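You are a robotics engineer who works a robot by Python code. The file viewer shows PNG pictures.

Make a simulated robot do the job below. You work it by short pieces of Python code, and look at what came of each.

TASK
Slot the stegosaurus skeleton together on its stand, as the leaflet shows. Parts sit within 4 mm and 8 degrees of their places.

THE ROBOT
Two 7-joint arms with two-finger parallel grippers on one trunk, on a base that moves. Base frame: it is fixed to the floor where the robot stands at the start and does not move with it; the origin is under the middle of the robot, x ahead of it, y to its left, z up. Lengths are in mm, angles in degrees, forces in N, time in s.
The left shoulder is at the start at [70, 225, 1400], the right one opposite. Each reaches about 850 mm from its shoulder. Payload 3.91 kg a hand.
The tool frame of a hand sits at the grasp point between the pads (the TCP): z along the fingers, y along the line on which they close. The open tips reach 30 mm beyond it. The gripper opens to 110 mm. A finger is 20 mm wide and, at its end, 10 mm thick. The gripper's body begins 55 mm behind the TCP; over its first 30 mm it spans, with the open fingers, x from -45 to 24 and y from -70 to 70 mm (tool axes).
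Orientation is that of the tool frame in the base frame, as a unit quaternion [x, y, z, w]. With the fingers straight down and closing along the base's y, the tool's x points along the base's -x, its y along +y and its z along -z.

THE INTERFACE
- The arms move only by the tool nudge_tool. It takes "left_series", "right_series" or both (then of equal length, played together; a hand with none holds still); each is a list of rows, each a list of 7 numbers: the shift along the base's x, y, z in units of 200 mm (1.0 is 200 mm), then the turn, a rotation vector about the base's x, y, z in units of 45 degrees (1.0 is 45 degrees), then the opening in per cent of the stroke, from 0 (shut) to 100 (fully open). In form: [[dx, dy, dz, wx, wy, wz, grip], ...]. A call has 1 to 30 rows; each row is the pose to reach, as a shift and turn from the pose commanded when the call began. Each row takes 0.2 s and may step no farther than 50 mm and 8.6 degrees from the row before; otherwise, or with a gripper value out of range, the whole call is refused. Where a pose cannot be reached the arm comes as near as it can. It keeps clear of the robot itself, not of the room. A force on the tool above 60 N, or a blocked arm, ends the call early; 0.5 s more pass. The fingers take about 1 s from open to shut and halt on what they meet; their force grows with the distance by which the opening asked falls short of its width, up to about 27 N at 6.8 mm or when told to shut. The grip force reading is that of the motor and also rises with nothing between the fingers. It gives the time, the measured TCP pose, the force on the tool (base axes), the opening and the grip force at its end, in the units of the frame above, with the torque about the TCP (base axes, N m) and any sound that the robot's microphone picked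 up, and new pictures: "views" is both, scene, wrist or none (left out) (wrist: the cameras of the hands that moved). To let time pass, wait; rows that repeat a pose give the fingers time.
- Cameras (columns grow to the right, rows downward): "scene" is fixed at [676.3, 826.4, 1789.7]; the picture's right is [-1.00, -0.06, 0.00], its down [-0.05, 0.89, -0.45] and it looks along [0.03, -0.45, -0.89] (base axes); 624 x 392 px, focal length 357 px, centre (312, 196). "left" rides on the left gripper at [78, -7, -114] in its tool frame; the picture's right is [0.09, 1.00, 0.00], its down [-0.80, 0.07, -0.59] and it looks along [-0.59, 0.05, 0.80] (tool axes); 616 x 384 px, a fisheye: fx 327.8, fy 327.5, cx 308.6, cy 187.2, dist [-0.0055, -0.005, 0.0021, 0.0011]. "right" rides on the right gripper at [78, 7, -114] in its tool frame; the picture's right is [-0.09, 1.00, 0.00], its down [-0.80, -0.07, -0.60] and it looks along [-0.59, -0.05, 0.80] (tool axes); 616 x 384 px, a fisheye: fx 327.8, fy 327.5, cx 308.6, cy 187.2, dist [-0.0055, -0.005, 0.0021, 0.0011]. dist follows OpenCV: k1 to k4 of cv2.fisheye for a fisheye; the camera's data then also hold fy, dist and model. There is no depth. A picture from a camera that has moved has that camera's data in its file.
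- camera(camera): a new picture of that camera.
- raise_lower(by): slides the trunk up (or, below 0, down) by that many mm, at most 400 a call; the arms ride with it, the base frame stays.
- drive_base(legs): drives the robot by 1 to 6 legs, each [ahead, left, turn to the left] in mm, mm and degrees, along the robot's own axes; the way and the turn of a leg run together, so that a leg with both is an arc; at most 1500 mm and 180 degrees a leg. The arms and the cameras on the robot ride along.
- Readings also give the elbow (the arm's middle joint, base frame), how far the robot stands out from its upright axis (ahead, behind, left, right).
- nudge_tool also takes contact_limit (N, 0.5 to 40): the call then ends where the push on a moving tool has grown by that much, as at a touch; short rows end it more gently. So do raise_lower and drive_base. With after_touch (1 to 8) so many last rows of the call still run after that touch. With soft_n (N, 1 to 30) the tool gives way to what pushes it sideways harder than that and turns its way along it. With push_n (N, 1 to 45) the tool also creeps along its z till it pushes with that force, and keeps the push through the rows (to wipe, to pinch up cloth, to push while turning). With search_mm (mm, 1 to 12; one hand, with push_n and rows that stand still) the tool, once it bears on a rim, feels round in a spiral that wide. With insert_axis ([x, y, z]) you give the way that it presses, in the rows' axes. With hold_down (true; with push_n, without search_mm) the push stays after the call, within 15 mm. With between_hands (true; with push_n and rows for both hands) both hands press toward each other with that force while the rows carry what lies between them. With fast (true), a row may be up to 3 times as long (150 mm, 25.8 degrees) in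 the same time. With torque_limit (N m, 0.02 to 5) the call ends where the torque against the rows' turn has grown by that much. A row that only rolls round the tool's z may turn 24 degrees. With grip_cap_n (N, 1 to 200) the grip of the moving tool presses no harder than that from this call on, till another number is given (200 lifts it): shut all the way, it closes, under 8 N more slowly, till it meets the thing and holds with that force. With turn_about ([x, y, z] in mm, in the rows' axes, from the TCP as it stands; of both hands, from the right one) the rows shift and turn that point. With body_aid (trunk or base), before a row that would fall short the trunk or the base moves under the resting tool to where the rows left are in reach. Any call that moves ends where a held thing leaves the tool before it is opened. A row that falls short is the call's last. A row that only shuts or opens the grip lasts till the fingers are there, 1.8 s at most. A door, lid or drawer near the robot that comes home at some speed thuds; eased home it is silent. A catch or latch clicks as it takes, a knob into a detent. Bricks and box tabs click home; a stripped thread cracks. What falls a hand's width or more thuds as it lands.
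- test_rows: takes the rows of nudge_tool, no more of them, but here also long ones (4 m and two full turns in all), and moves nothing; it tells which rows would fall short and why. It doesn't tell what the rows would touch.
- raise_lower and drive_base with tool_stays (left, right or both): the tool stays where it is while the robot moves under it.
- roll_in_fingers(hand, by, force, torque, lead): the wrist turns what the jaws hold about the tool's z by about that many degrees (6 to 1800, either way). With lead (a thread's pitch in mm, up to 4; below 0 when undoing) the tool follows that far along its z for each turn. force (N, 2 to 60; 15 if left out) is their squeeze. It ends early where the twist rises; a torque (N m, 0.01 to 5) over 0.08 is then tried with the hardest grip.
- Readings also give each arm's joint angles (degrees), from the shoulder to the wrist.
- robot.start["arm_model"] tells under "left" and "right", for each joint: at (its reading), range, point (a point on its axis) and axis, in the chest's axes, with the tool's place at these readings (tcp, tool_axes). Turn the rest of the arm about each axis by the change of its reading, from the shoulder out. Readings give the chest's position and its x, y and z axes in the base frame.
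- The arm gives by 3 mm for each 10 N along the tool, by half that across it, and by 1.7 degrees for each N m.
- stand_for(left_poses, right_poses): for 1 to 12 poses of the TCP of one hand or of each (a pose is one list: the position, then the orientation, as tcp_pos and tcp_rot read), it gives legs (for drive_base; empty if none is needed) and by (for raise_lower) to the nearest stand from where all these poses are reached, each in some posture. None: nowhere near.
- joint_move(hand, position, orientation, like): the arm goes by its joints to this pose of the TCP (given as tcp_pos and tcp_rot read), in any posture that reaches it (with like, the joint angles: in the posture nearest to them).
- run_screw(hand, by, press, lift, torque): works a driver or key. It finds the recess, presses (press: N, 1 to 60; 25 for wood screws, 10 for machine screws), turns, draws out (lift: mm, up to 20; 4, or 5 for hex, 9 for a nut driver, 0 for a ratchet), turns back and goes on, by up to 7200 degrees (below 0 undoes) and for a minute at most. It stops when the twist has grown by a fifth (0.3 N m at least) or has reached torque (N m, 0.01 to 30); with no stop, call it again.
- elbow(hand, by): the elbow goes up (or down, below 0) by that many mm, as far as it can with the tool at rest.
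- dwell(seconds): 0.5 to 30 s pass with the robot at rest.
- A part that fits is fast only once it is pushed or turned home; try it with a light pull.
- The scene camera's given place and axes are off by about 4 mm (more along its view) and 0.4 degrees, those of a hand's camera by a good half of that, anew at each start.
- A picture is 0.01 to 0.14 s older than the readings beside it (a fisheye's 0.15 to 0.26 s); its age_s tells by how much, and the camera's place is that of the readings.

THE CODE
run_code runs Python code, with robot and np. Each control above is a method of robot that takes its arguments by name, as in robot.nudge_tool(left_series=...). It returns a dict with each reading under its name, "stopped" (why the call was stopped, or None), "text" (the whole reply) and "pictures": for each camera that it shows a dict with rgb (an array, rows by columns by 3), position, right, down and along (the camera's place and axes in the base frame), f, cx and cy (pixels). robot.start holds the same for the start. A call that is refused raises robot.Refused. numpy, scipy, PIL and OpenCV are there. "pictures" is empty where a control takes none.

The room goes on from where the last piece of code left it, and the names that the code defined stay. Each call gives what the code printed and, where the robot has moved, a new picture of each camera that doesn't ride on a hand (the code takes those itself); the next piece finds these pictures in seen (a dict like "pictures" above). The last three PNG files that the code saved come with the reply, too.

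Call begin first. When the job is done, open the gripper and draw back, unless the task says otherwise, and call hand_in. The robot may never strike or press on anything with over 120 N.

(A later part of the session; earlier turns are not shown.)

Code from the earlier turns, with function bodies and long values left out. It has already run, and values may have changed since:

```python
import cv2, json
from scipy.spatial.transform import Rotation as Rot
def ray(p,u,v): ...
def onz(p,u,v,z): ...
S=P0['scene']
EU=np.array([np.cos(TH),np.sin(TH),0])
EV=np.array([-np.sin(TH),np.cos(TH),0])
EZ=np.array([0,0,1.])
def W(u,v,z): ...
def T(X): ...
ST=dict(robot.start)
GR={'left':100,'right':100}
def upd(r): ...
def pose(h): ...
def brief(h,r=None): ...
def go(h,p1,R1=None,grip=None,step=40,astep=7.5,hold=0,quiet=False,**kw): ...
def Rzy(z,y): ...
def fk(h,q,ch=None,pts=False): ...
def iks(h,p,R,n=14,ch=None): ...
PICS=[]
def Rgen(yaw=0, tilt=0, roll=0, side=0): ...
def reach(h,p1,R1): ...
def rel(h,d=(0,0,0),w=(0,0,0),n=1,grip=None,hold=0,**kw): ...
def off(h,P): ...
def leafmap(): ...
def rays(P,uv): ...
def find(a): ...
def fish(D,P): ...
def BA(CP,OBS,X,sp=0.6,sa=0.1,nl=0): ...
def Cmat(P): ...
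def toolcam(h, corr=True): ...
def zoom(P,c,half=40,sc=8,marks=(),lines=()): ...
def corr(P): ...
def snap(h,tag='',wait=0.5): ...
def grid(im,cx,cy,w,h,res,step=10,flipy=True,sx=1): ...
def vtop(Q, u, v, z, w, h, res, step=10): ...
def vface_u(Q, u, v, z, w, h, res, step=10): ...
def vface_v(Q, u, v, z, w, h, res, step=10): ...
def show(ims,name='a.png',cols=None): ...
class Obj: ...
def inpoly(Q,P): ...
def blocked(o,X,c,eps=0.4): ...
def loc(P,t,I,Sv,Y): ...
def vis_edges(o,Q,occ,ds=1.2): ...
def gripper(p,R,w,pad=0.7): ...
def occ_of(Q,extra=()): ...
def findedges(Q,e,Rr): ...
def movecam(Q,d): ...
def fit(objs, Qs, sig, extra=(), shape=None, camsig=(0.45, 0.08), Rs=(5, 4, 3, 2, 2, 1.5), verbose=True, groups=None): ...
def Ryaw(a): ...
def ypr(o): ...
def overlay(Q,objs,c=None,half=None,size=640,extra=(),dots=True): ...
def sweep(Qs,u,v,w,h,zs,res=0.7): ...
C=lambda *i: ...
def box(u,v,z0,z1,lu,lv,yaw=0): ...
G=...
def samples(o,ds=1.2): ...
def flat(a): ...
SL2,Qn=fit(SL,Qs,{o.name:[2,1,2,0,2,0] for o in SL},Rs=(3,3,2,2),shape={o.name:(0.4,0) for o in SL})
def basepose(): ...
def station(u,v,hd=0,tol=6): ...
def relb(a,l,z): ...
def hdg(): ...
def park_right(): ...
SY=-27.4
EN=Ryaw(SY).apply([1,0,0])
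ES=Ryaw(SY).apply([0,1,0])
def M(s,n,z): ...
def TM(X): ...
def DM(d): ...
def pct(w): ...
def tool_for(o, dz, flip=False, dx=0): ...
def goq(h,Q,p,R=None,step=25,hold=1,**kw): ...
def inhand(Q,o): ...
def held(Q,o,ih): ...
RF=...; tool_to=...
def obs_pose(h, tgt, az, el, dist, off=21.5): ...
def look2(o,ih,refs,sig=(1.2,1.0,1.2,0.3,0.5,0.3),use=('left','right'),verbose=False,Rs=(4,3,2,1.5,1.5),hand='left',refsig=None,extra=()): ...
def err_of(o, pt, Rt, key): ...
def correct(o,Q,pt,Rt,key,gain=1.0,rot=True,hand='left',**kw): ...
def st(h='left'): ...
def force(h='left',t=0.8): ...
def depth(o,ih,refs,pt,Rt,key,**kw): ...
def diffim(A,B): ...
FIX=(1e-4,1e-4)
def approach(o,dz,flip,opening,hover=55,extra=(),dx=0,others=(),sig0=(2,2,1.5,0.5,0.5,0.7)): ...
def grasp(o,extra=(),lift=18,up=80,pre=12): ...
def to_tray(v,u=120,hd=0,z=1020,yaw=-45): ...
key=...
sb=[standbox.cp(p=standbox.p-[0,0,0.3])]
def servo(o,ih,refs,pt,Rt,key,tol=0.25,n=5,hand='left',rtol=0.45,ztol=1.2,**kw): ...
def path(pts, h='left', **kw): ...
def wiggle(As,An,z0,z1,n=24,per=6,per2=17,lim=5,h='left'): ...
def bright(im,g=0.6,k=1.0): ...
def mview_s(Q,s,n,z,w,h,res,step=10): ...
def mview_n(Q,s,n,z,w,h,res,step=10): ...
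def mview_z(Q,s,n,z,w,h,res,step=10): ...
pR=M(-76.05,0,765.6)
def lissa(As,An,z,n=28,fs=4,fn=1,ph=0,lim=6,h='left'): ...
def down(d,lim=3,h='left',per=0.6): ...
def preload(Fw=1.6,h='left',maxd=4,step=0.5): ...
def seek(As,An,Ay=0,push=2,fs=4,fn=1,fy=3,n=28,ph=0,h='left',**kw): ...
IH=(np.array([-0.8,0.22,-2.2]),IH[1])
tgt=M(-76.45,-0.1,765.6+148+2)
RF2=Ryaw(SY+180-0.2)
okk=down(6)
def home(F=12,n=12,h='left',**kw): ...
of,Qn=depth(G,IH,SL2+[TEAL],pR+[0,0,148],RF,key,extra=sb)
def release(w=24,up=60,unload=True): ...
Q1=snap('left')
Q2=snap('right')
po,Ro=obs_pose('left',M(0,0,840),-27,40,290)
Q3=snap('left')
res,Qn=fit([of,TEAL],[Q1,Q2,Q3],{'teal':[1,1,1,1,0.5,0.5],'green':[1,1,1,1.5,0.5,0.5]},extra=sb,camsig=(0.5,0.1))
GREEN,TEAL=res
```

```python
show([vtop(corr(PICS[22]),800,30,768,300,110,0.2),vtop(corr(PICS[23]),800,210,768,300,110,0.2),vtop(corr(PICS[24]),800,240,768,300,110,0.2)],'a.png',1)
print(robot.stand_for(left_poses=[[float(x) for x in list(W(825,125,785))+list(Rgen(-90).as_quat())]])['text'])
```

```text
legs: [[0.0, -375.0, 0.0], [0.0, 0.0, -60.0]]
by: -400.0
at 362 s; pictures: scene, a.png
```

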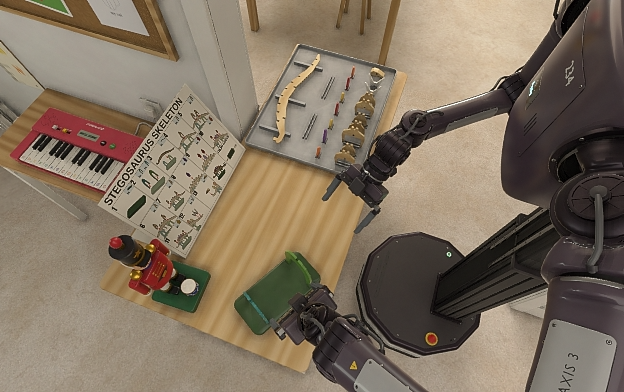

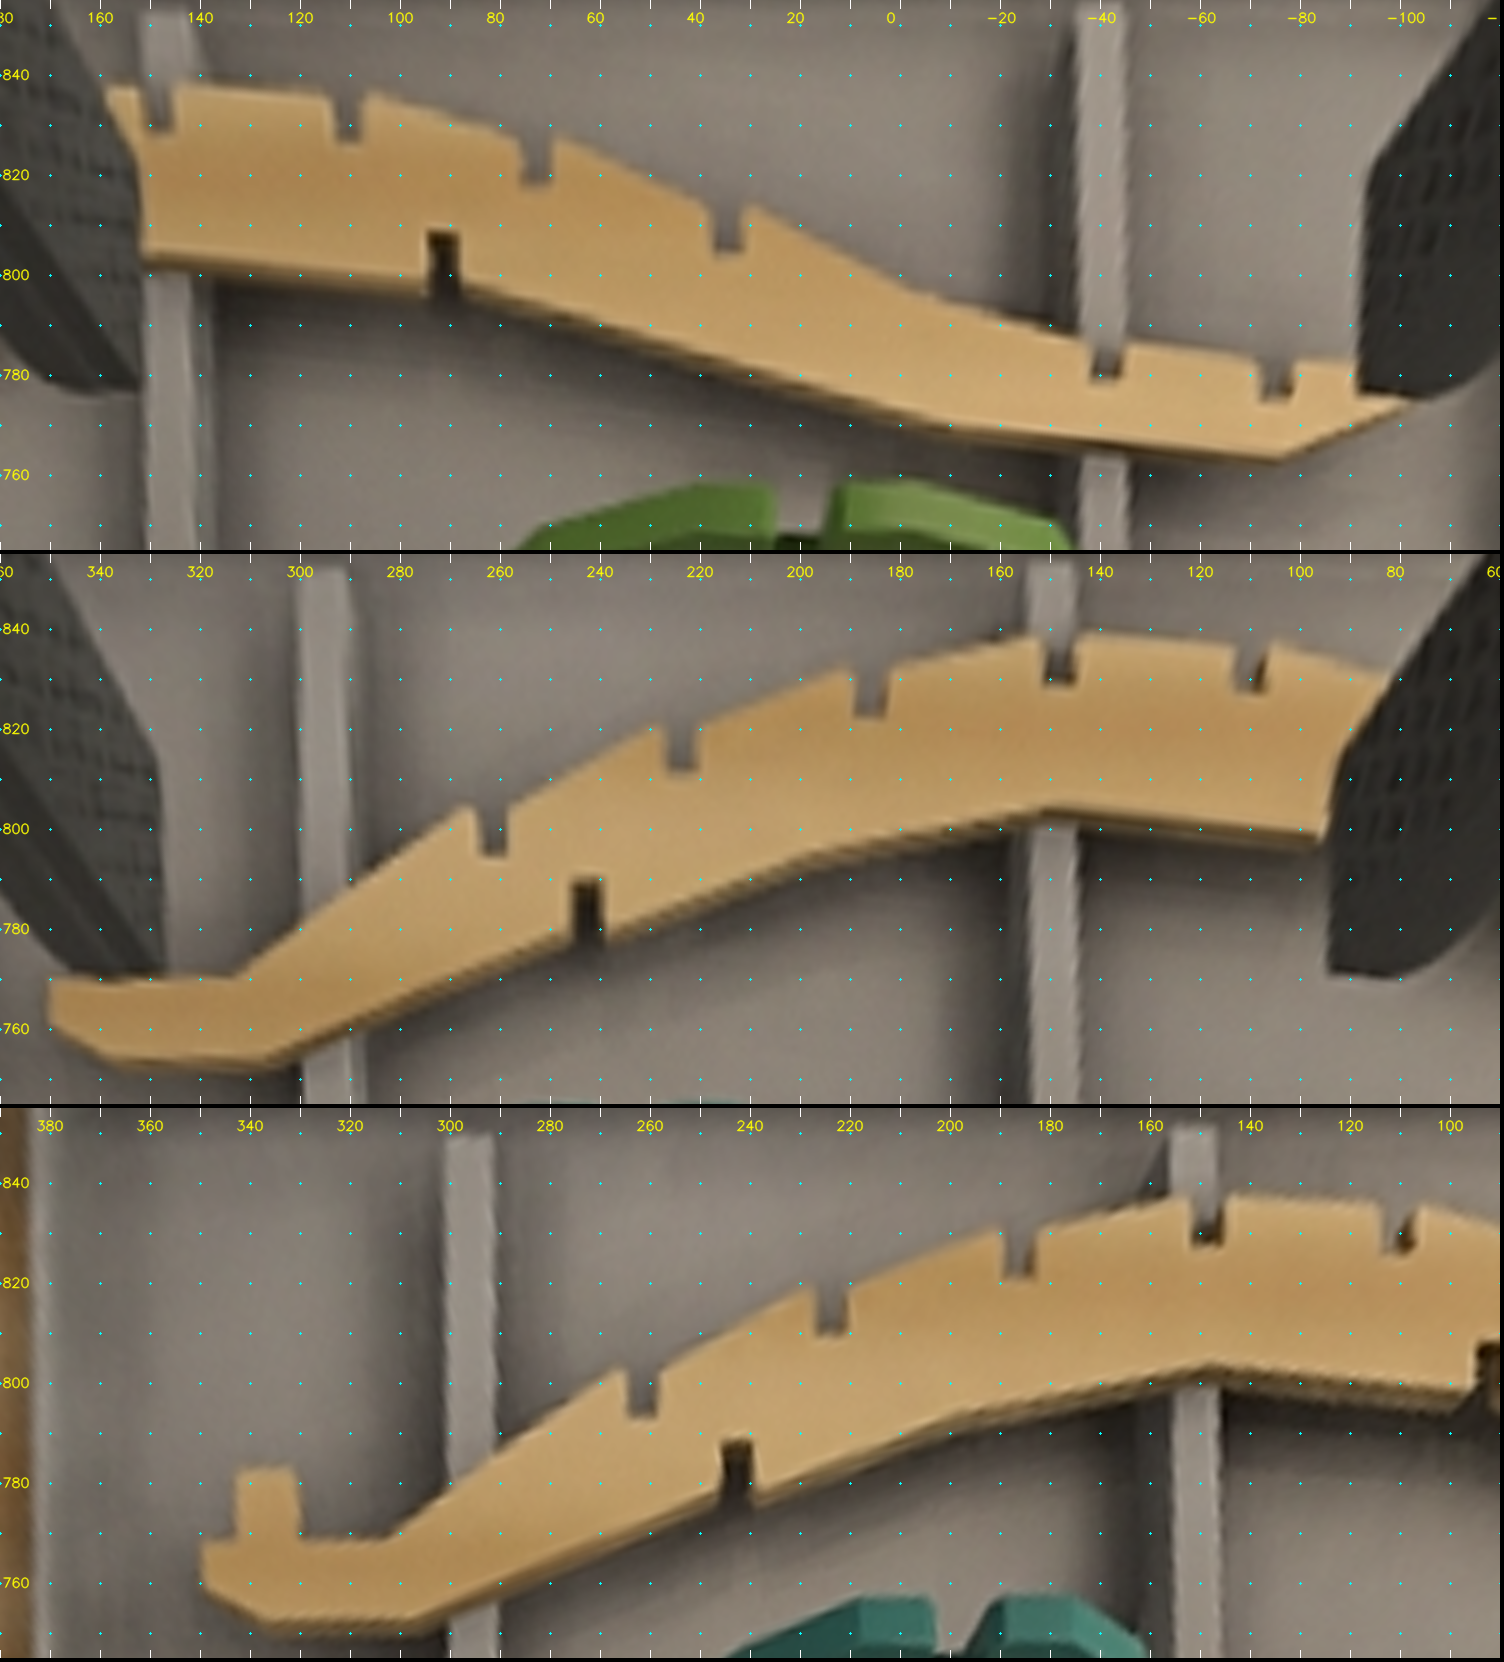

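```python
sp=[(350,770),(343,770),(343,784.5),(331,784.5),(330.5,770),(313,770),(267.5,804.5),(264.7,804.5),(264.7,794.5),(258.3,794.5),(258.3,804.3),(229.5,820.5),(227,820.5),(227,811.3),(220.5,811.3),(220.5,820.7),(191.5,832),(189,832),(189,822.3),(182.7,822.3),(182.7,832),(154,838.5),(151.5,838.5),(151.5,828.8),(145,828.8),(145,838.7),(116,836.5),(113.3,836.5),(113.3,827),(107,827),(107,836.7),(104,836.7),(78,828),(76,827.7),(76,818),(69.5,818),(69.5,827.7),(66.5,827.7),(40,814.3),(37.7,814),(37.7,804.7),(31.3,804.7),(31.3,814.3),(28.5,814.3),(-3,797.5),(-35,787.5),(-38,787),(-38,779.5),(-44.3,779.5),(-44.3,787),(-70,783.3),(-72,783),(-72,775.3),(-78.5,775.3),(-78.5,783),(-100,783),(-104,776),(-76,764),(-8,771),(88,798.8),(88,809),(94.7,809),(94.7,799),(149,804),(199,795),(239,779.5),(239,790.3),(245.7,790.3),(245.7,779.5),(307,754.5),(337,754.5),(350,761)]
SP=Obj('spine',poly=np.array(sp)-[167,800],t=5.7,p=W(799.5,167,765),R=Rot.from_matrix(np.stack([EV,EZ,EU],1)))
def vline(obs):
    A=[];b=[]
    for P,u,v in obs:
        o,d=ray(P,u,v); n=np.array([-d[1],d[0]]); n/=np.linalg.norm(n); A.append(n); b.append(n@o[:2])
    x=np.linalg.lstsq(np.array(A),np.array(b),rcond=None)[0]; return T(np.r_[x,0])
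show([cv2.resize(PICS[i]['rgb'][:260],None,fx=2,fy=2) for i in (25,28,38)],'a.png',1)
```

```text
at 362 s; pictures: a.png
```

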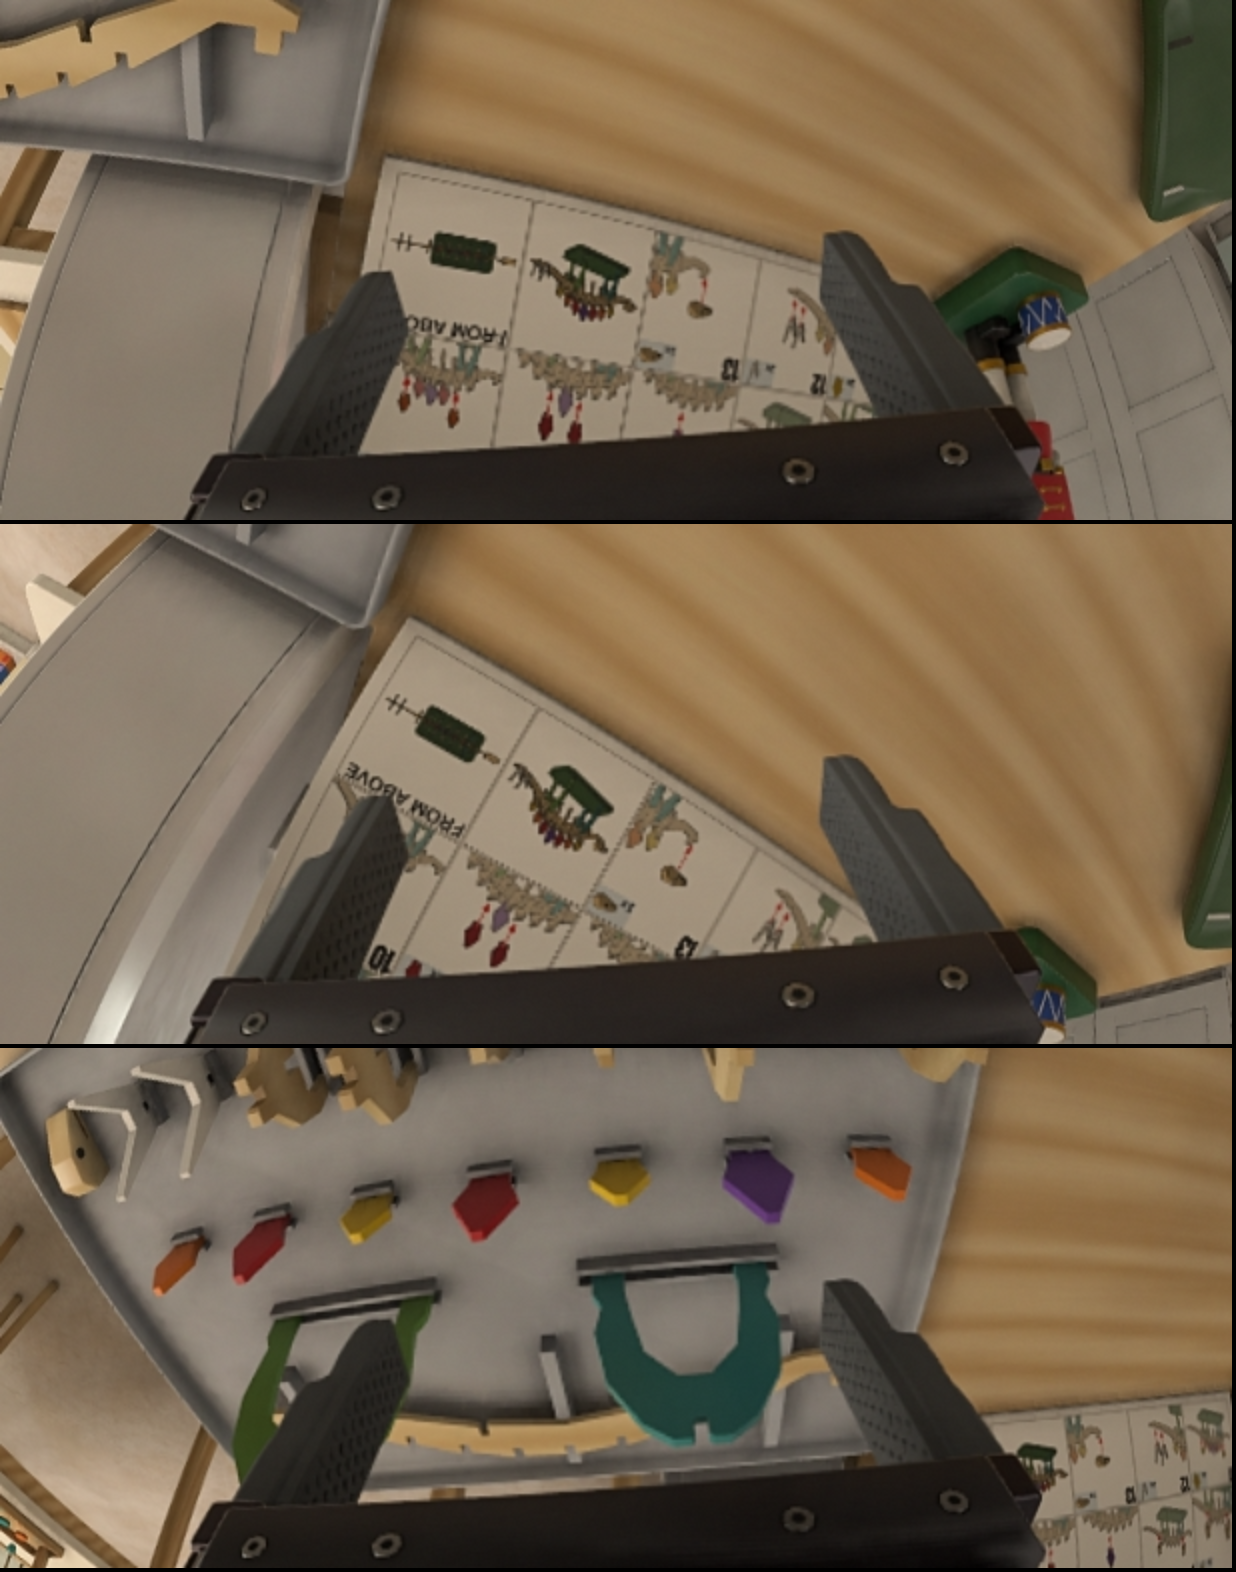

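```python
a,b=corr(PICS[25]),corr(PICS[28])
print('line1',vline([(a,107/2,160/2),(b,190/2,(550-524)/2),(S,520/2.5,30/2.5)]), vline([(a,107/2,160/2),(b,190/2,(550-524)/2)]))
print('line2',vline([(a,265/2,260/2),(b,200/2,(750-524)/2)]))
print('edge',vline([(a,60/2,230/2),(S,645/2.5,265/2.5)]), 'left',vline([(a,312/2,215/2),(S,480/2.5,60/2.5)]))
print('tray far rim',T(onz(a,200/2,170/2,762)),T(onz(a,340/2,185/2,762)))
park_right()
go('left',pose('left')[0]+[0,0,50],quiet=True)
go('left',relb(500,150,1020),Rgen(-45),quiet=True)
station(120,20,0)
go('left',relb(400,330,1000),Rgen(-45))
```

```text
line1 [1077.27  133.92    0.  ] [1069.98  138.18    0.  ]
line2 [878.35 352.6    0.  ]
edge [909.59 212.2    0.  ] left [953.04 364.98   0.  ]
tray far rim [878.55 300.38 762.  ] [872.3  383.53 762.  ]
base [122.62  25.31] 0.6
left T [ 518.61  361.68 1003.2 ] z [ 0.  0. -1.] y [0.7  0.71 0.01] F [ 0.21 -0.35 -0.8 ] w 110.3 gf 0.1 J [  72   69 -100  105  -66  -13   78] stop None
   err 3.9 0.4
at 374 s; pictures: scene
```

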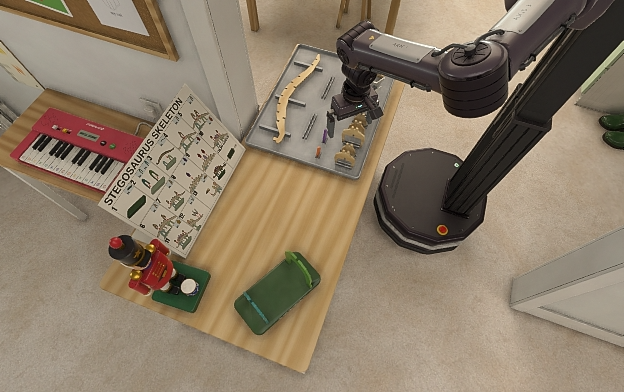

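```python
station(122,25,-40)
r=upd(robot.raise_lower(by=-60)); brief('left')
n0=len(PICS); QS=[]
for (u,v,z,yaw,tilt) in [(760,-30,880,-20,0),(770,130,880,-10,0),(750,270,880,-10,0),(810,60,900,-90,0),(810,200,900,-90,0)]:
    p=W(u,v,z); R=Rgen(yaw,tilt); o,t=reach('left',p,R)
    if not o: print('skip',u,v,t); continue
    go('left',p,R,hold=2,quiet=True); QS.append(snap('left','spine'))
brief('left')
show([overlay(q,[SP],c=(308,150),half=300,size=900)[225:700] for q in QS],'a.png',2)
```

```text
base [119.01  21.78] -40.1
left T [642.21  23.33 943.9 ] z [ 0. -0. -1.] y [1.   0.08 0.  ] F [-0.17 -0.79 -0.2 ] w 110.3 gf 0.1 J [  72   69 -100  105  -66  -13   78] stop None
left T [761.78 -27.3  878.  ] z [-0.  0. -1.] y [0.34 0.94 0.  ] F [ 0.18 -0.57 -0.1 ] w 110.3 gf 0.0 J [ 65  47 -92  61 -64  -5 124] stop None
   err 3.8 0.2
left T [770.93 124.59 881.4 ] z [-0. -0. -1.] y [ 0.18  0.98 -0.  ] F [-0.26 -0.18 -0.1 ] w 110.3 gf 0.2 J [ 60  67 -92  71 -58  -2 123] stop None
   err 5.7 0.3
left T [750.47 273.65 877.6 ] z [ 0. -0. -1.] y [ 0.17  0.99 -0.  ] F [-0.56  0.45 -0.2 ] w 110.3 gf 0.1 J [ 51  83 -93  74 -48   6 114] stop None
   err 4.4 0.4
left T [810.08 199.31 900.5 ] z [ 0.  0. -1.] y [ 1. -0.  0.] F [ 0.21 -0.35  0.8 ] w 110.3 gf 0.1 J [  69   71 -104   62  -56    9   35] stop None
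at 390 s; pictures: scene, a.png
```

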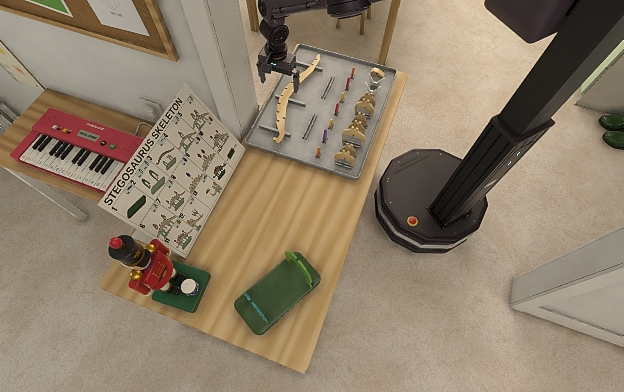

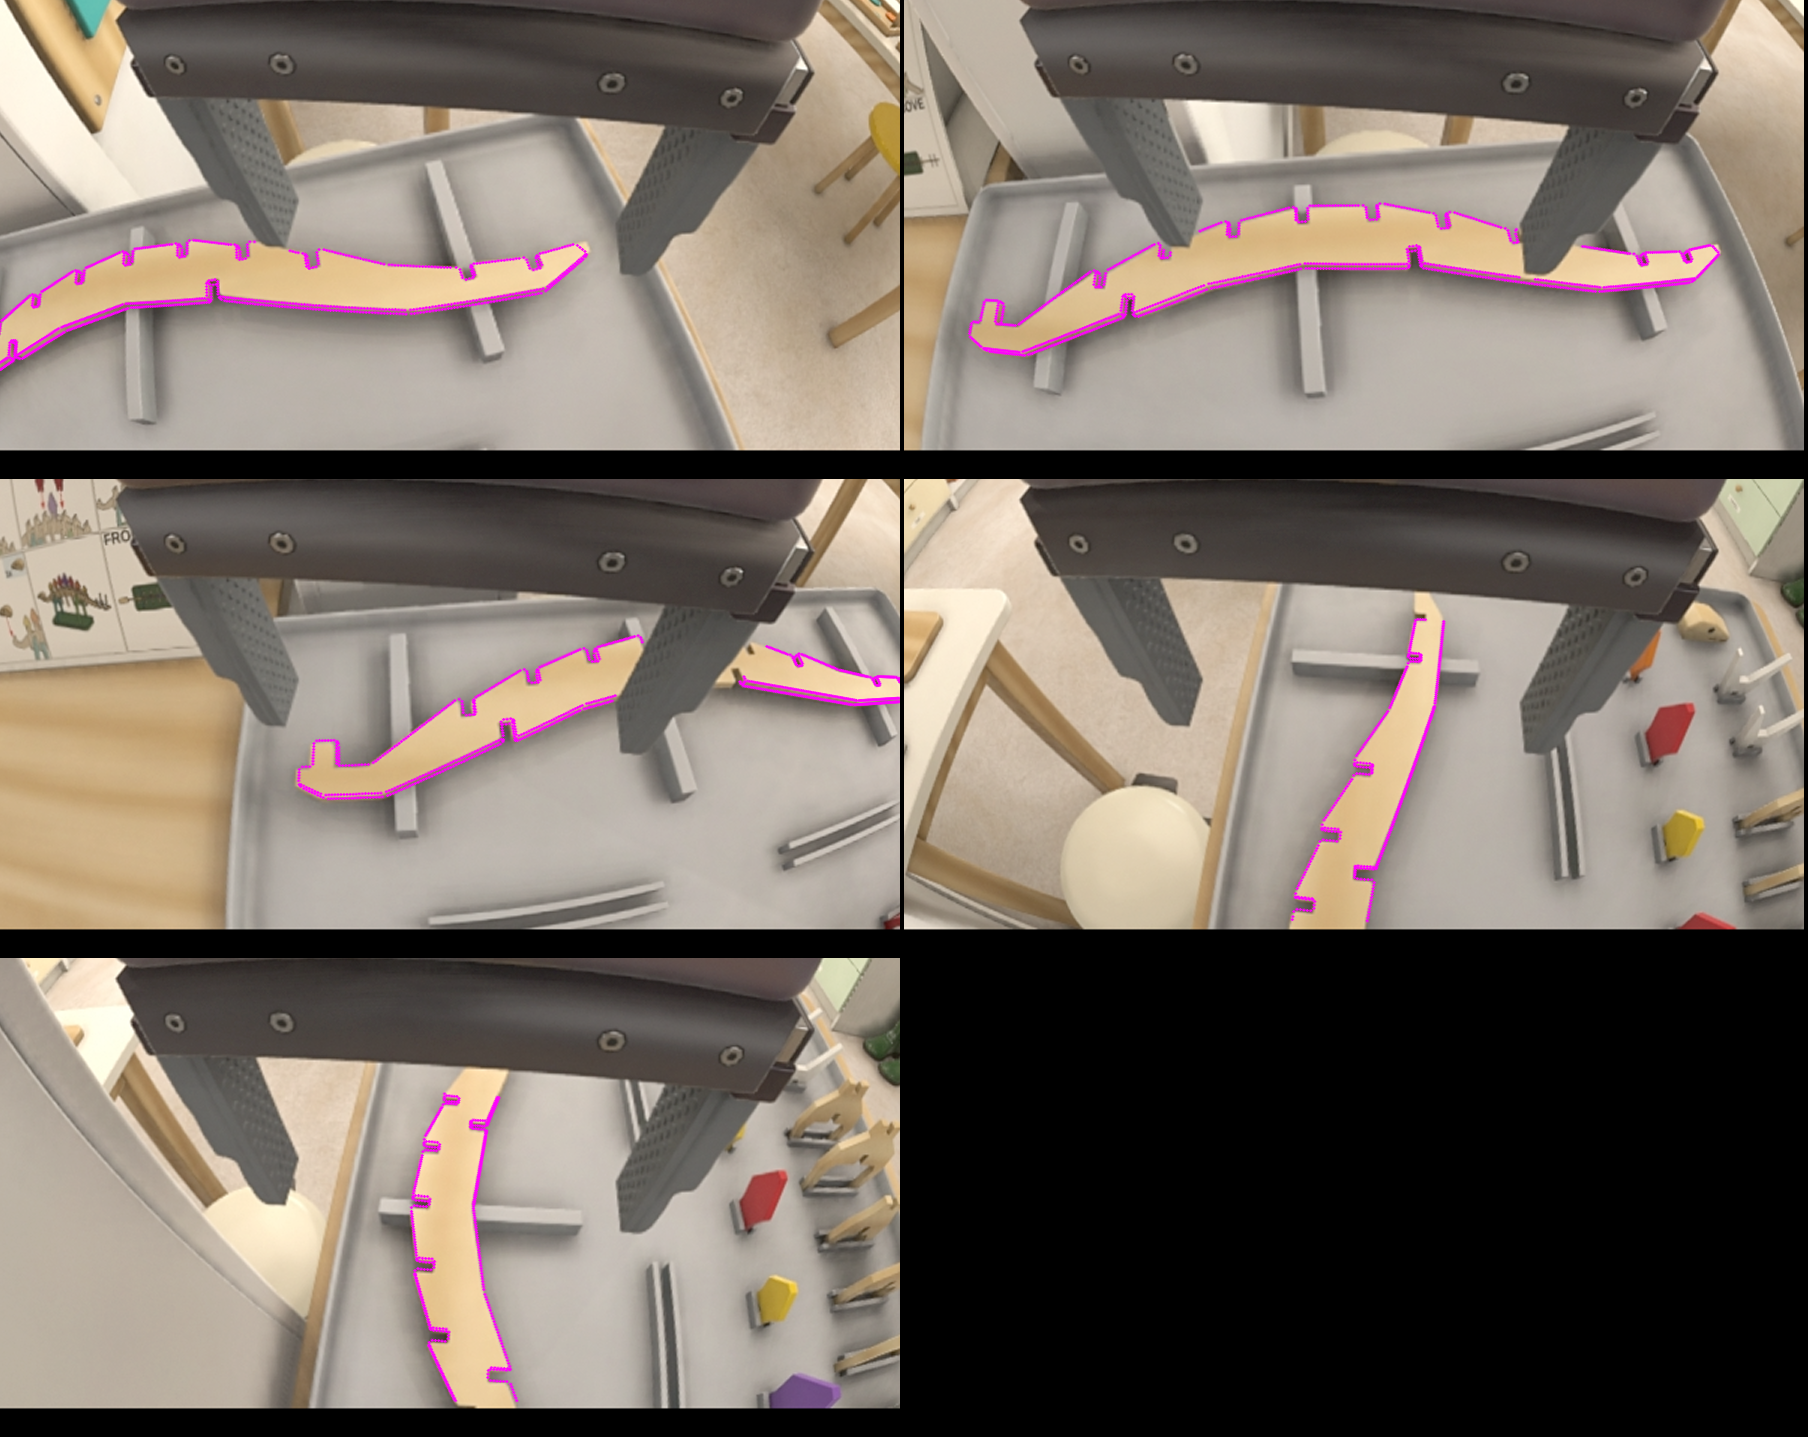

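```python
SP._poly[55]=[-105.5-167,782.5-800]; SP._poly[56]=[-105.5-167,776.5-800]
Qs=QS+C(22,23,24)
(SP1,),Qn=fit([SP],Qs,{'spine':[2,2,2,0.3,0.5,0.3]},Rs=(4,3,2))
(SP2,),Qn=fit([SP1],Qs,{'spine':[0.1,1,0.1,0.2,0.02,0.2]},Rs=(3,2,2,1.5),shape={'spine':(0.7,0.1)})
P=SP2.poly; print(P.round(1).tolist())
x,y=P[:,0],P[:,1]; cr=x*np.roll(y,-1)-np.roll(x,-1)*y; A=cr.sum()/2; print('area',A,'com',((x+np.roll(x,-1))*cr).sum()/(6*A),((y+np.roll(y,-1))*cr).sum()/(6*A))
print(T(SP2.R.apply([1,0,0])),T(SP2.R.apply([0,1,0])))
show([overlay(Qn[1],[SP2],c=SP2.w([-40,0,15]),half=80,size=800),overlay(Qn[2],[SP2],c=SP2.w([120,0,-10]),half=90,size=800)],'a.png')
```

```text
fit n 7943 rms 0.62 cam moves [0.5 0.7 1.2 0.5 0.8 0.4 0.6 0.3]
   spine T [799.5  167.29 764.5 ] ypr [90.08 -0.   90.63] d [ 0.29 -0.5  -0.    0.63  0.08  0.  ] sd [0.21 0.21 0.21 0.09 0.03 0.05] t 5.7
fit n 7835 rms 0.41 cam moves [0.5 0.6 1.2 0.4 0.8 0.4 0.5 0.3]
   spine T [799.47 167.3  764.7 ] ypr [90.08  0.05 90.37] d [ 0.01  0.2  -0.04 -0.26  0.   -0.05] sd [0.09 0.27 0.09 0.13 0.02 0.06] t 5.62
[[183.2, -30.1], [176.3, -30.1], [176.2, -15.7], [164.5, -15.4], [163.8, -30.0], [146.7, -29.7], [100.6, 4.3], [97.8, 4.2], [97.7, -5.3], [91.4, -5.3], [91.3, 3.9], [62.5, 20.4], [60.1, 20.2], [59.9, 11.2], [53.5, 11.0], [53.6, 20.3], [24.6, 31.9], [22.3, 31.5], [22.2, 22.4], [15.6, 22.1], [15.7, 32.0], [-12.9, 38.4], [-15.5, 38.1], [-15.7, 28.7], [-21.8, 28.5], [-22.0, 38.8], [-51.0, 36.8], [-53.4, 36.2], [-53.4, 26.9], [-59.7, 27.0], [-60.1, 36.6], [-62.9, 36.5], [-89.1, 28.3], [-91.1, 27.5], [-91.4, 18.0], [-97.8, 18.3], [-97.9, 27.7], [-100.5, 27.6], [-127.2, 14.6], [-129.2, 13.7], [-129.4, 4.6], [-135.7, 4.7], [-135.8, 13.8], [-138.3, 13.8], [-169.9, -3.0], [-202.0, -12.6], [-205.0, -13.2], [-205.3, -20.7], [-211.2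, -20.7], [-211.5, -12.9], [-236.9, -16.6], [-238.9, -17.3], [-239.2, -24.7], [-245.4, -24.6], [-245.6, -16.9], [-272.7, -17.4], [-272.6, -23.3], [-243.2, -34.5], [-176.1, -29.6], [-79.2, -0.5], [-79.1, 9.1], [-72.6, 9.0], [-72.4, -0.9], [-18.4, 4.6], [31.6, -5.0], [71.8, -20.4], [72.5, -9.9], [78.5, -9.9], [79.0, -19.3], [140.8, -45.8], [170.0, -44.9], [183.0, -39.0]]
area 11944.10975604667 com -32.37542290939166 -1.894078960468389
[-0.  1. -0.] [0.01 0.   1.  ]
at 390 s; pictures: a.png
```

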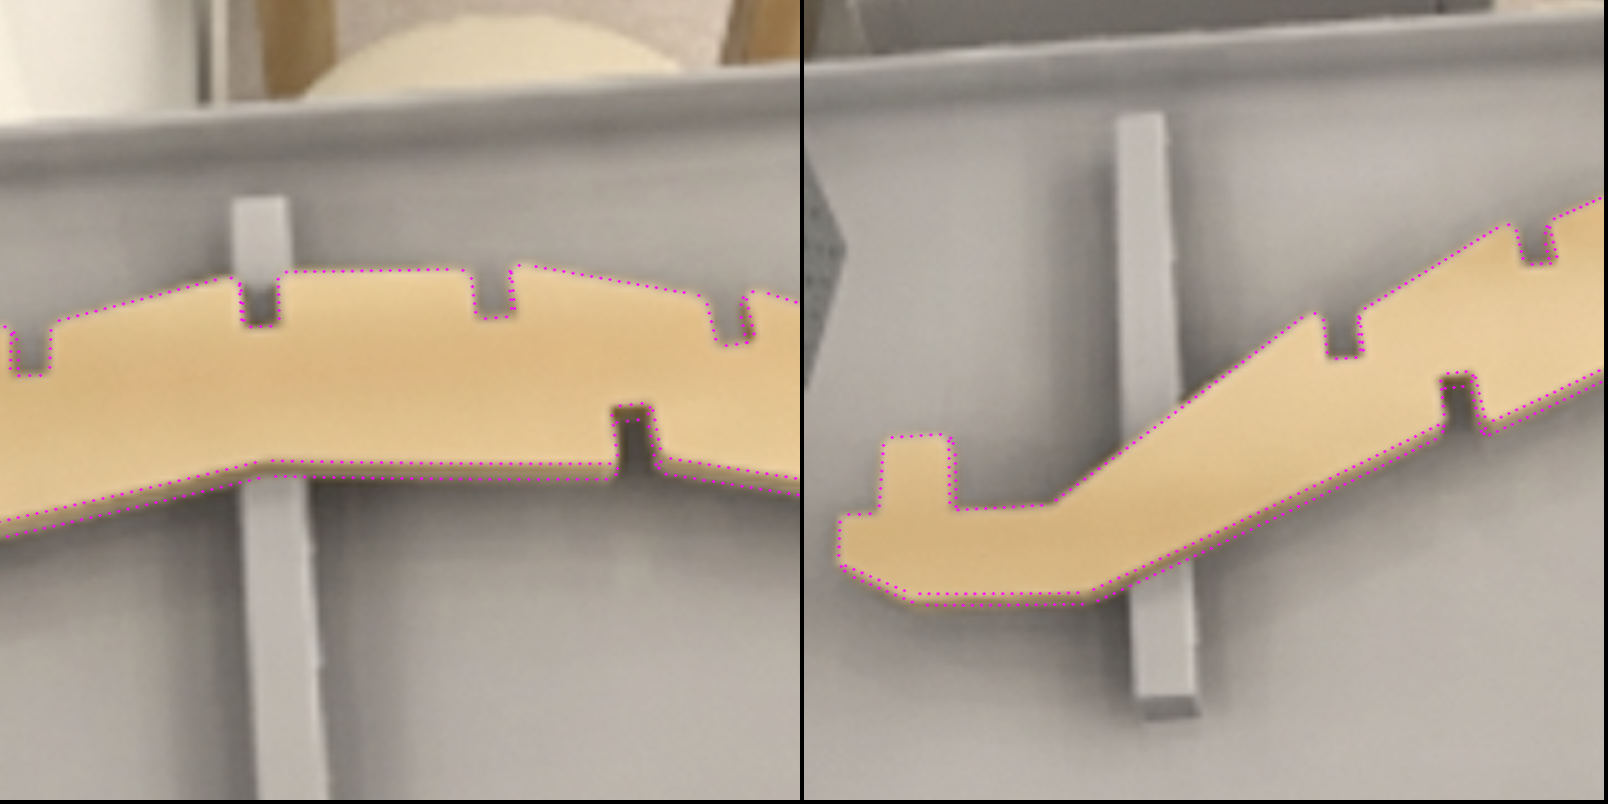

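```python
SPN=SP2
a=np.radians(4.9); ytool=SPN.R.apply([-np.sin(a),0,np.cos(a)]); ytool[2]=0
Rg=Rzy(-EZ,ytool); pg=SPN.w([-37.5,0,20.2]); pg[2]=783.5
print(T(pg),T(Rg.apply([1,0,0])),reach('left',pg,Rg))
go('left',pg+[0,0,45],Rg,grip=pct(56),hold=2)
Q=snap('left','pick'); (s2,),Qn=fit([SPN],[Q],{'spine':[1.5,0.5,1.5,0.1,0.3,0.1]},camsig=FIX)
p2=s2.w([-37.5,0,20.2]); p2[2]=783.5
r=goq('left',Q,p2,Rg,step=6,contact_limit=6)
Q=snap('left','pick'); (s2,),Qn=fit([SPN],[Q],{'spine':[1.5,0.7,1.5,0.1,0.3,0.1]},camsig=FIX)
print('grip pt in tool',Q['Rt'].inv().apply(s2.w([-37.5,0,20.2])-Q['pt']),force()[0])
show(overlay(Qn[0],[s2],c=(308,130),half=140,size=900),'a.png')
```

```text
[819.71 129.83 783.5 ] [0.08 1.   0.  ] (True, 'every row is in reach')
left T [819.19 129.04 828.  ] z [ 0. -0. -1.] y [ 1.   -0.08  0.  ] F [-0.03  1.77 -0.6 ] w 56.0 gf 0.1 J [  62   52 -105   44  -50   12   34] stop None
   err 1.1 0.3
fit n 351 rms 0.26 cam moves [0.]
   spine T [800.64 167.64 764.49] ypr [90.09  0.05 90.37] d [ 0.34 -0.2   1.18 -0.01  0.02  0.  ] sd [0.11 0.23 0.04 0.1  0.06 0.09] t 5.62
STOP stopped in row 9 (left hand): the force on the tool changed by as much as was asked; the commanded pose now lies on the row's line, as far along as the tool got
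fit n 244 rms 0.29 cam moves [0.]
   spine T [800.79 167.54 764.93] ypr [90.06  0.13 90.36] d [ 0.24  0.24  1.32 -0.02 -0.02 -0.08] sd [0.09 0.17 0.03 0.1  0.05 0.09] t 5.62
grip pt in tool [-0.78 -1.15 26.19] [-0.07  0.09  0.08]
at 396 s; pictures: scene, a.png
```

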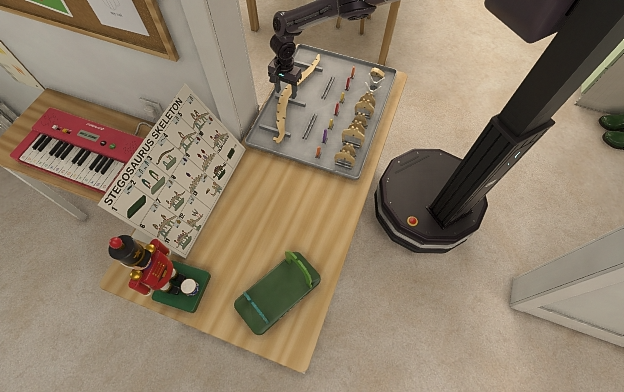

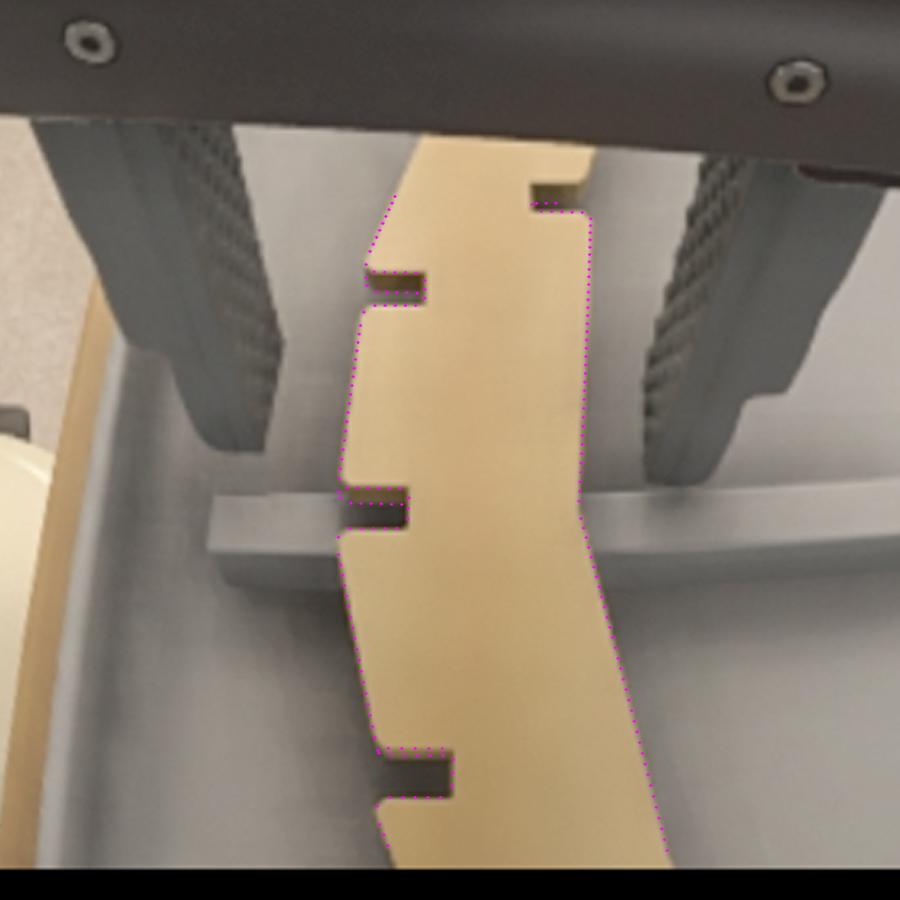

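```python
rel('left',(0,0,3),hold=1,grip=pct(50))
Q=snap('left','pick'); (s2,),Qn=fit([s2],[Q],{'spine':[1.5,0.7,1.5,0.1,0.3,0.1]},camsig=FIX,verbose=False)
GP=np.array([-39.8,0,20.0])
p2=s2.w(GP); p2[2]=Q['pt'][2]; goq('left',Q,p2)
r=rel('left',(0,0,784-Q['pt'][2]),n=6,hold=1,contact_limit=4); print(r['stopped'])
Q=snap('left','pick'); (s2,),Qn=fit([s2],[Q],{'spine':[1.5,0.7,1.5,0.1,0.3,0.1]},camsig=FIX)
e=Q['Rt'].inv().apply(s2.w(GP)-Q['pt']); print('grip pt in tool',e,force()[0])
show(overlay(Qn[0],[s2],c=(308,130),half=140,size=700),'a.png')
```

```text
None
fit n 225 rms 0.28 cam moves [0.]
   spine T [800.36 167.49 764.3 ] ypr [90.06  0.25 90.34] d [ 0.04  0.06 -0.69 -0.01 -0.01 -0.06] sd [0.08 0.16 0.03 0.1  0.05 0.09] t 5.62
grip pt in tool [-0.96 -0.75 19.62] [ 0.02  0.27 -0.04]
at 401 s; pictures: scene, a.png
```

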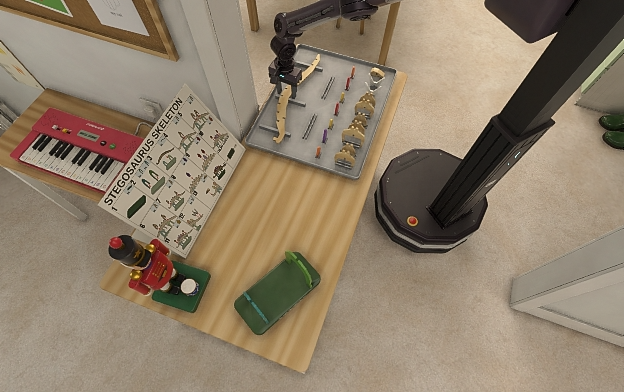

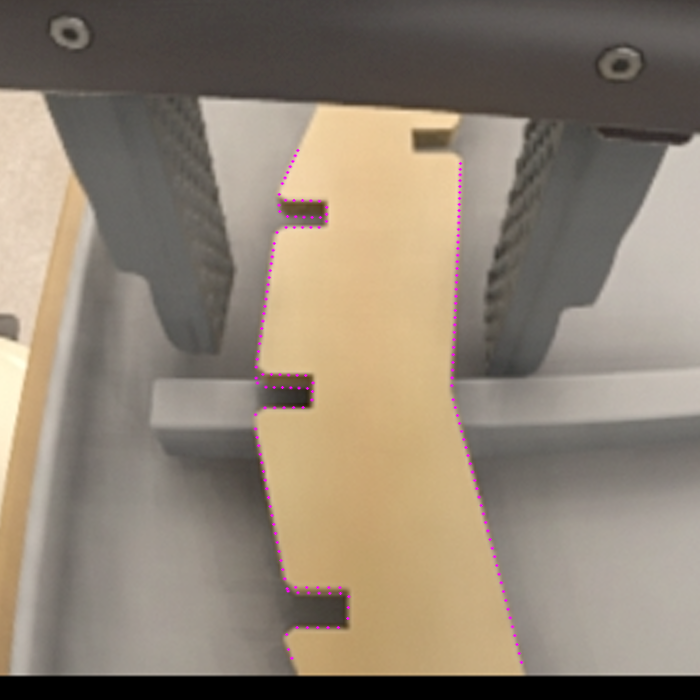

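```python
rel('left',Q['Rt'].apply([-0.3,-0.5,0]),hold=1)
rel('left',grip=pct(40),hold=1); rel('left',grip=0,hold=3); print(force()[0],ST['left_grip_width'],ST['left_grip_force'])
r=rel('left',(0,0,20),n=8,hold=1,contact_limit=6); print(r['stopped'],force(),ST['left_grip_width'])
Q=snap('left','pick'); (s3,),Qn=fit([s2.cp(p=s2.p+[0,0,20])],[Q],{'spine':[2,2,2,1.5,1.5,1.5]},camsig=FIX,Rs=(6,5,4,3,2,1.5))
IHS=inhand(Q,s3); print(IHS[0],Q['Rt'].inv().apply(s3.w(GP)-Q['pt']))
show(overlay(Qn[0],[s3],c=(308,130),half=140,size=700),'a.png')
```

```text
[0.03 0.05 0.34] 34.2 27.2
None (array([ 0.03, -0.31, -0.43]), array([ 0.  , -0.02,  0.01])) 34.2
fit n 186 rms 0.3 cam moves [0.]
   spine T [801.91 166.4  784.81] ypr [90.08  0.64 90.55] d [-1.09  0.51  1.54  0.21  0.01 -0.39] sd [0.11 0.3  0.03 0.9  0.06 0.29] t 5.62
[ 37.65 -23.14  19.61] [-0.32  0.14 19.39]
at 408 s; pictures: scene, a.png
```

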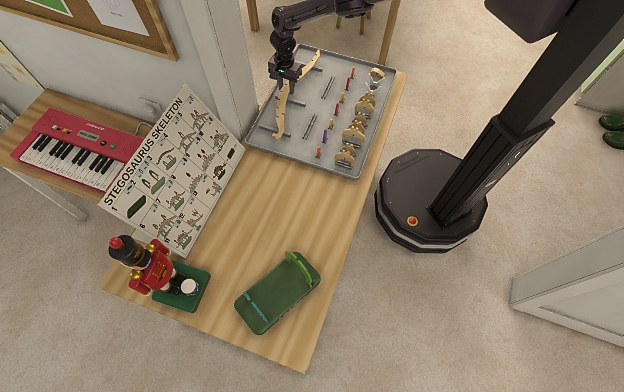

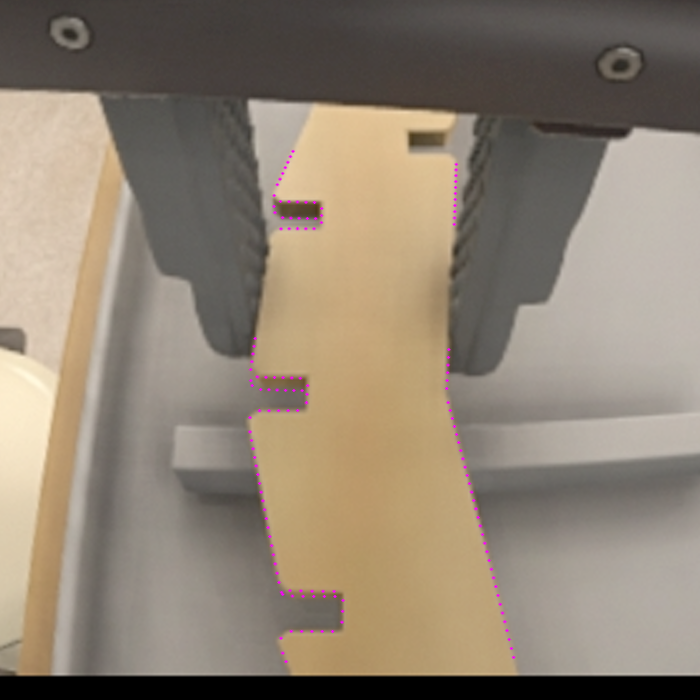

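```python
rel('left',(0,0,60),n=6)
go('left',W(770,128,950),step=20,quiet=True)
go('left',W(660,128,960),step=20,quiet=True)
RSP=Rot.from_matrix(np.stack([ES,np.cross(EZ,ES),EZ],1))
zseat=(898.05-12-9.05+879.73-11.5+9.9)/2; print('zseat',zseat)
pf,Rf=tool_to(M(0,-0.4,zseat+40),RSP,IHS); print(T(pf),'z',T(Rf.apply([0,0,1])),'x',T(Rf.apply([1,0,0])))
for (bu,bv,zc) in [(-40,640,1366),(-40,640,1250),(0,560,1300),(-80,700,1250),(-80,560,1250)]:
    ch=(W(bu+3,bv,zc),np.stack([EU,EV,EZ],1)); print(bu,bv,zc)
    for q in iks('left',pf,Rf,n=5,ch=ch): print('   ',q.round(),T(fk('left',q,ch,pts=True)[3]).round())
```

```text
zseat 877.565
[523.36 788.98 937.33] z [ 0.89 -0.45  0.01] x [0.45 0.89 0.08]
-40 640 1366
    [  9.  34. -51.  76.  25.  20. -55.] [  82. 1019. 1114.]
    [ 21.  38. -73.  74.  41.  14. -41.] [ 123. 1035. 1138.]
    [ 68. -13. 144.  65.  71. -90.  43.] [ 295.  807. 1241.]
-40 640 1250
    [  8.  46. -47. 100.  22.   4. -53.] [  74. 1071. 1037.]
0 560 1300
    [ -2.  53. -43.  95.  26.  18. -48.] [  77. 1015. 1107.]
-80 700 1250
    [ 18.  36. -52.  92.  20.   0. -56.] [  77. 1086. 1013.]
-80 560 1250
    [ 11.  50. -42.  91.  16.  13. -45.] [  43. 1007. 1056.]
    [  74.  -21.  116.   79.   83. -100.   59.] [ 261.  694. 1162.]
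at 413 s; pictures: scene
```

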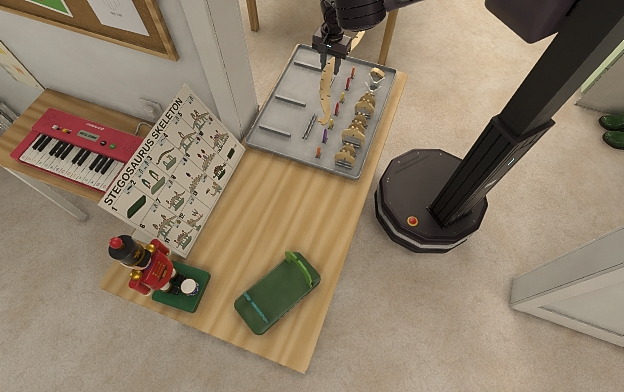

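```python
go('left',W(660,128,1000),step=20,quiet=True)
r=upd(robot.drive_base(legs=[[0,0,40]])); print(r['stopped']); brief('left')
station(10,200,0)
brief('left')
p1=W(520,480,1010); print(reach('left',p1,Rf))
```

```text
None
left T [ 475.83  439.17 1000.9 ] z [-0. -0. -1.] y [ 0.83  0.56 -0.  ] F [ 0.15 -0.48 -1.2 ] w 34.2 gf 27.3 J [ 71  89 -91 112 -72  -7  57] stop None
base [  7.27 204.31] -0.1
left T [355.55 627.94 999.9 ] z [-0. -0. -1.] y [ 0.82  0.58 -0.  ] F [-0.13 -0.25 -0.7 ] w 34.2 gf 27.2 J [ 71  89 -91 112 -72  -7  57] stop None
(True, 'every row is in reach')
at 419 s; pictures: scene
```

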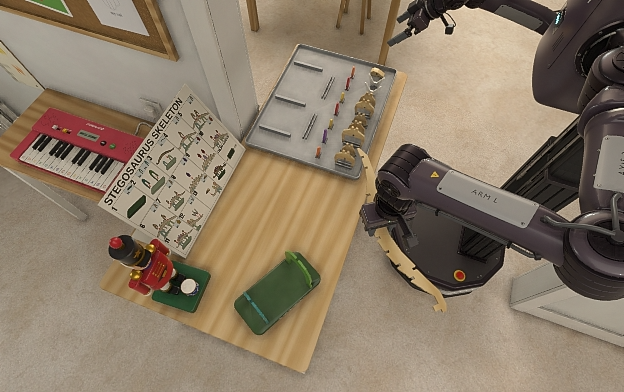

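```python
Rmid=Rot.from_rotvec(ES*np.radians(90))*Rf; print(T(Rmid.apply([0,0,1])))
print(reach('left',p1,Rmid))
go('left',p1,Rmid,step=20,astep=4)
print(reach('left',p1,Rf))
go('left',p1,Rf,step=20,astep=4,hold=2)
Q=snap('left'); (s3,),Qn=fit([held(Q,SPN,IHS)],[Q],{'spine':[2,2,2,1.5,1.5,1.5]},camsig=FIX,Rs=(6,5,4,3,2,1.5))
show(overlay(Qn[0],[s3],c=(308,130),half=140,size=700),'a.png')
```

```text
[ 0.01  0.   -1.  ]
(True, 'every row is in reach')
left T [ 519.33  481.1  1009.9 ] z [ 0.01  0.   -1.  ] y [ 0.84 -0.54  0.01] F [-0.62  0.64 -0.1 ] w 34.2 gf 27.7 J [  88   49 -104   88  -74   -2    7] stop None
   err 1.3 0.2
(True, 'every row is in reach')
left T [ 520.84  480.94 1009.6 ] z [ 0.89 -0.45 -0.  ] y [-0.04 -0.08  1.  ] F [-0.75  0.39 -1.1 ] w 34.2 gf 27.1 J [  46   65 -113   92   61    7  -24] stop None
   err 1.3 0.5
fit n 186 rms 0.39 cam moves [0.]
   spine T [557.38 506.59 989.37] ypr [62.74  0.13 -0.04] d [-0.08 -0.73 -0.13 -0.41  0.08 -0.12] sd [0.12 0.29 0.04 0.94 0.06 0.31] t 5.62
at 429 s; pictures: scene, a.png
```

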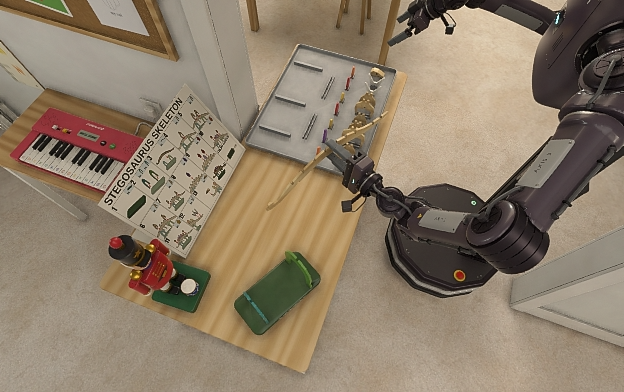

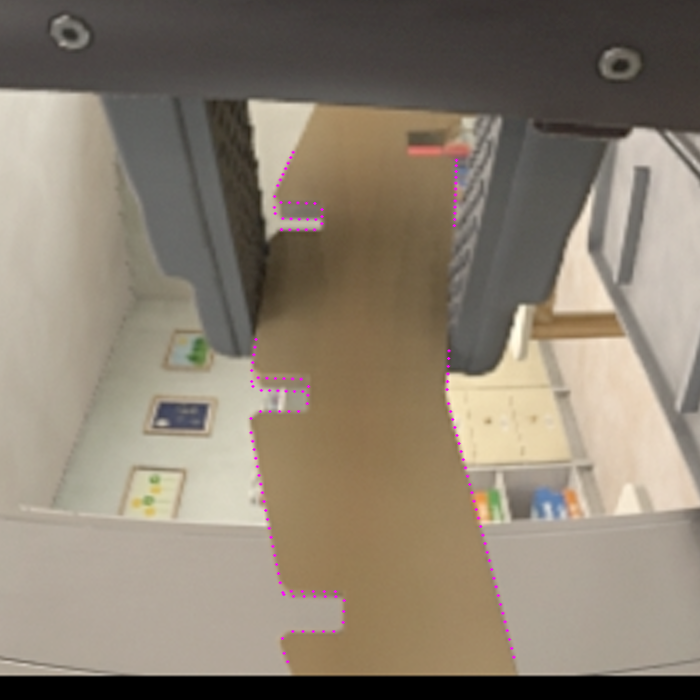

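```python
station(45,520,0)
pf,Rf=tool_to(M(0,-0.4,zseat+22+25),RSP,IHS)
go('left',[pf[0],pf[1],1010],Rf,step=20,quiet=True)
r=upd(robot.drive_base(legs=[[0,80,0]],tool_stays='left')); print(r['stopped'],T(basepose()[0])); brief('left')
print(reach('left',pf,Rf))
for az,el,d in [(80,45,330),(90,50,320),(100,55,320),(62,45,330)]:
    po,Ro=obs_pose('right',M(-20,0,890),az,el,d); print(az,TM(po),reach('right',po,Ro))
```

```text
base [ 43.94 519.05] 0.6
None [ 44.29 595.93   0.  ]
left T [ 523.28  785.86 1010.  ] z [ 0.89 -0.45  0.01] y [-0.04 -0.07  1.  ] F [ 0.02  0.95 -1.5 ] w 34.2 gf 27.3 J [  44   59 -114  101   64    0  -37] stop None
(True, 'every row is in reach')
80 [-128.94   41.48 1049.9 ] (True, 'every row is in reach')
90 [-101.61   50.19 1051.78] (True, 'every row is in reach')
100 [ -80.16   54.81 1059.49] (True, 'every row is in reach')
62 [-136.42    5.78 1049.9 ] (True, 'every row is in reach')
at 435 s; pictures: scene
```

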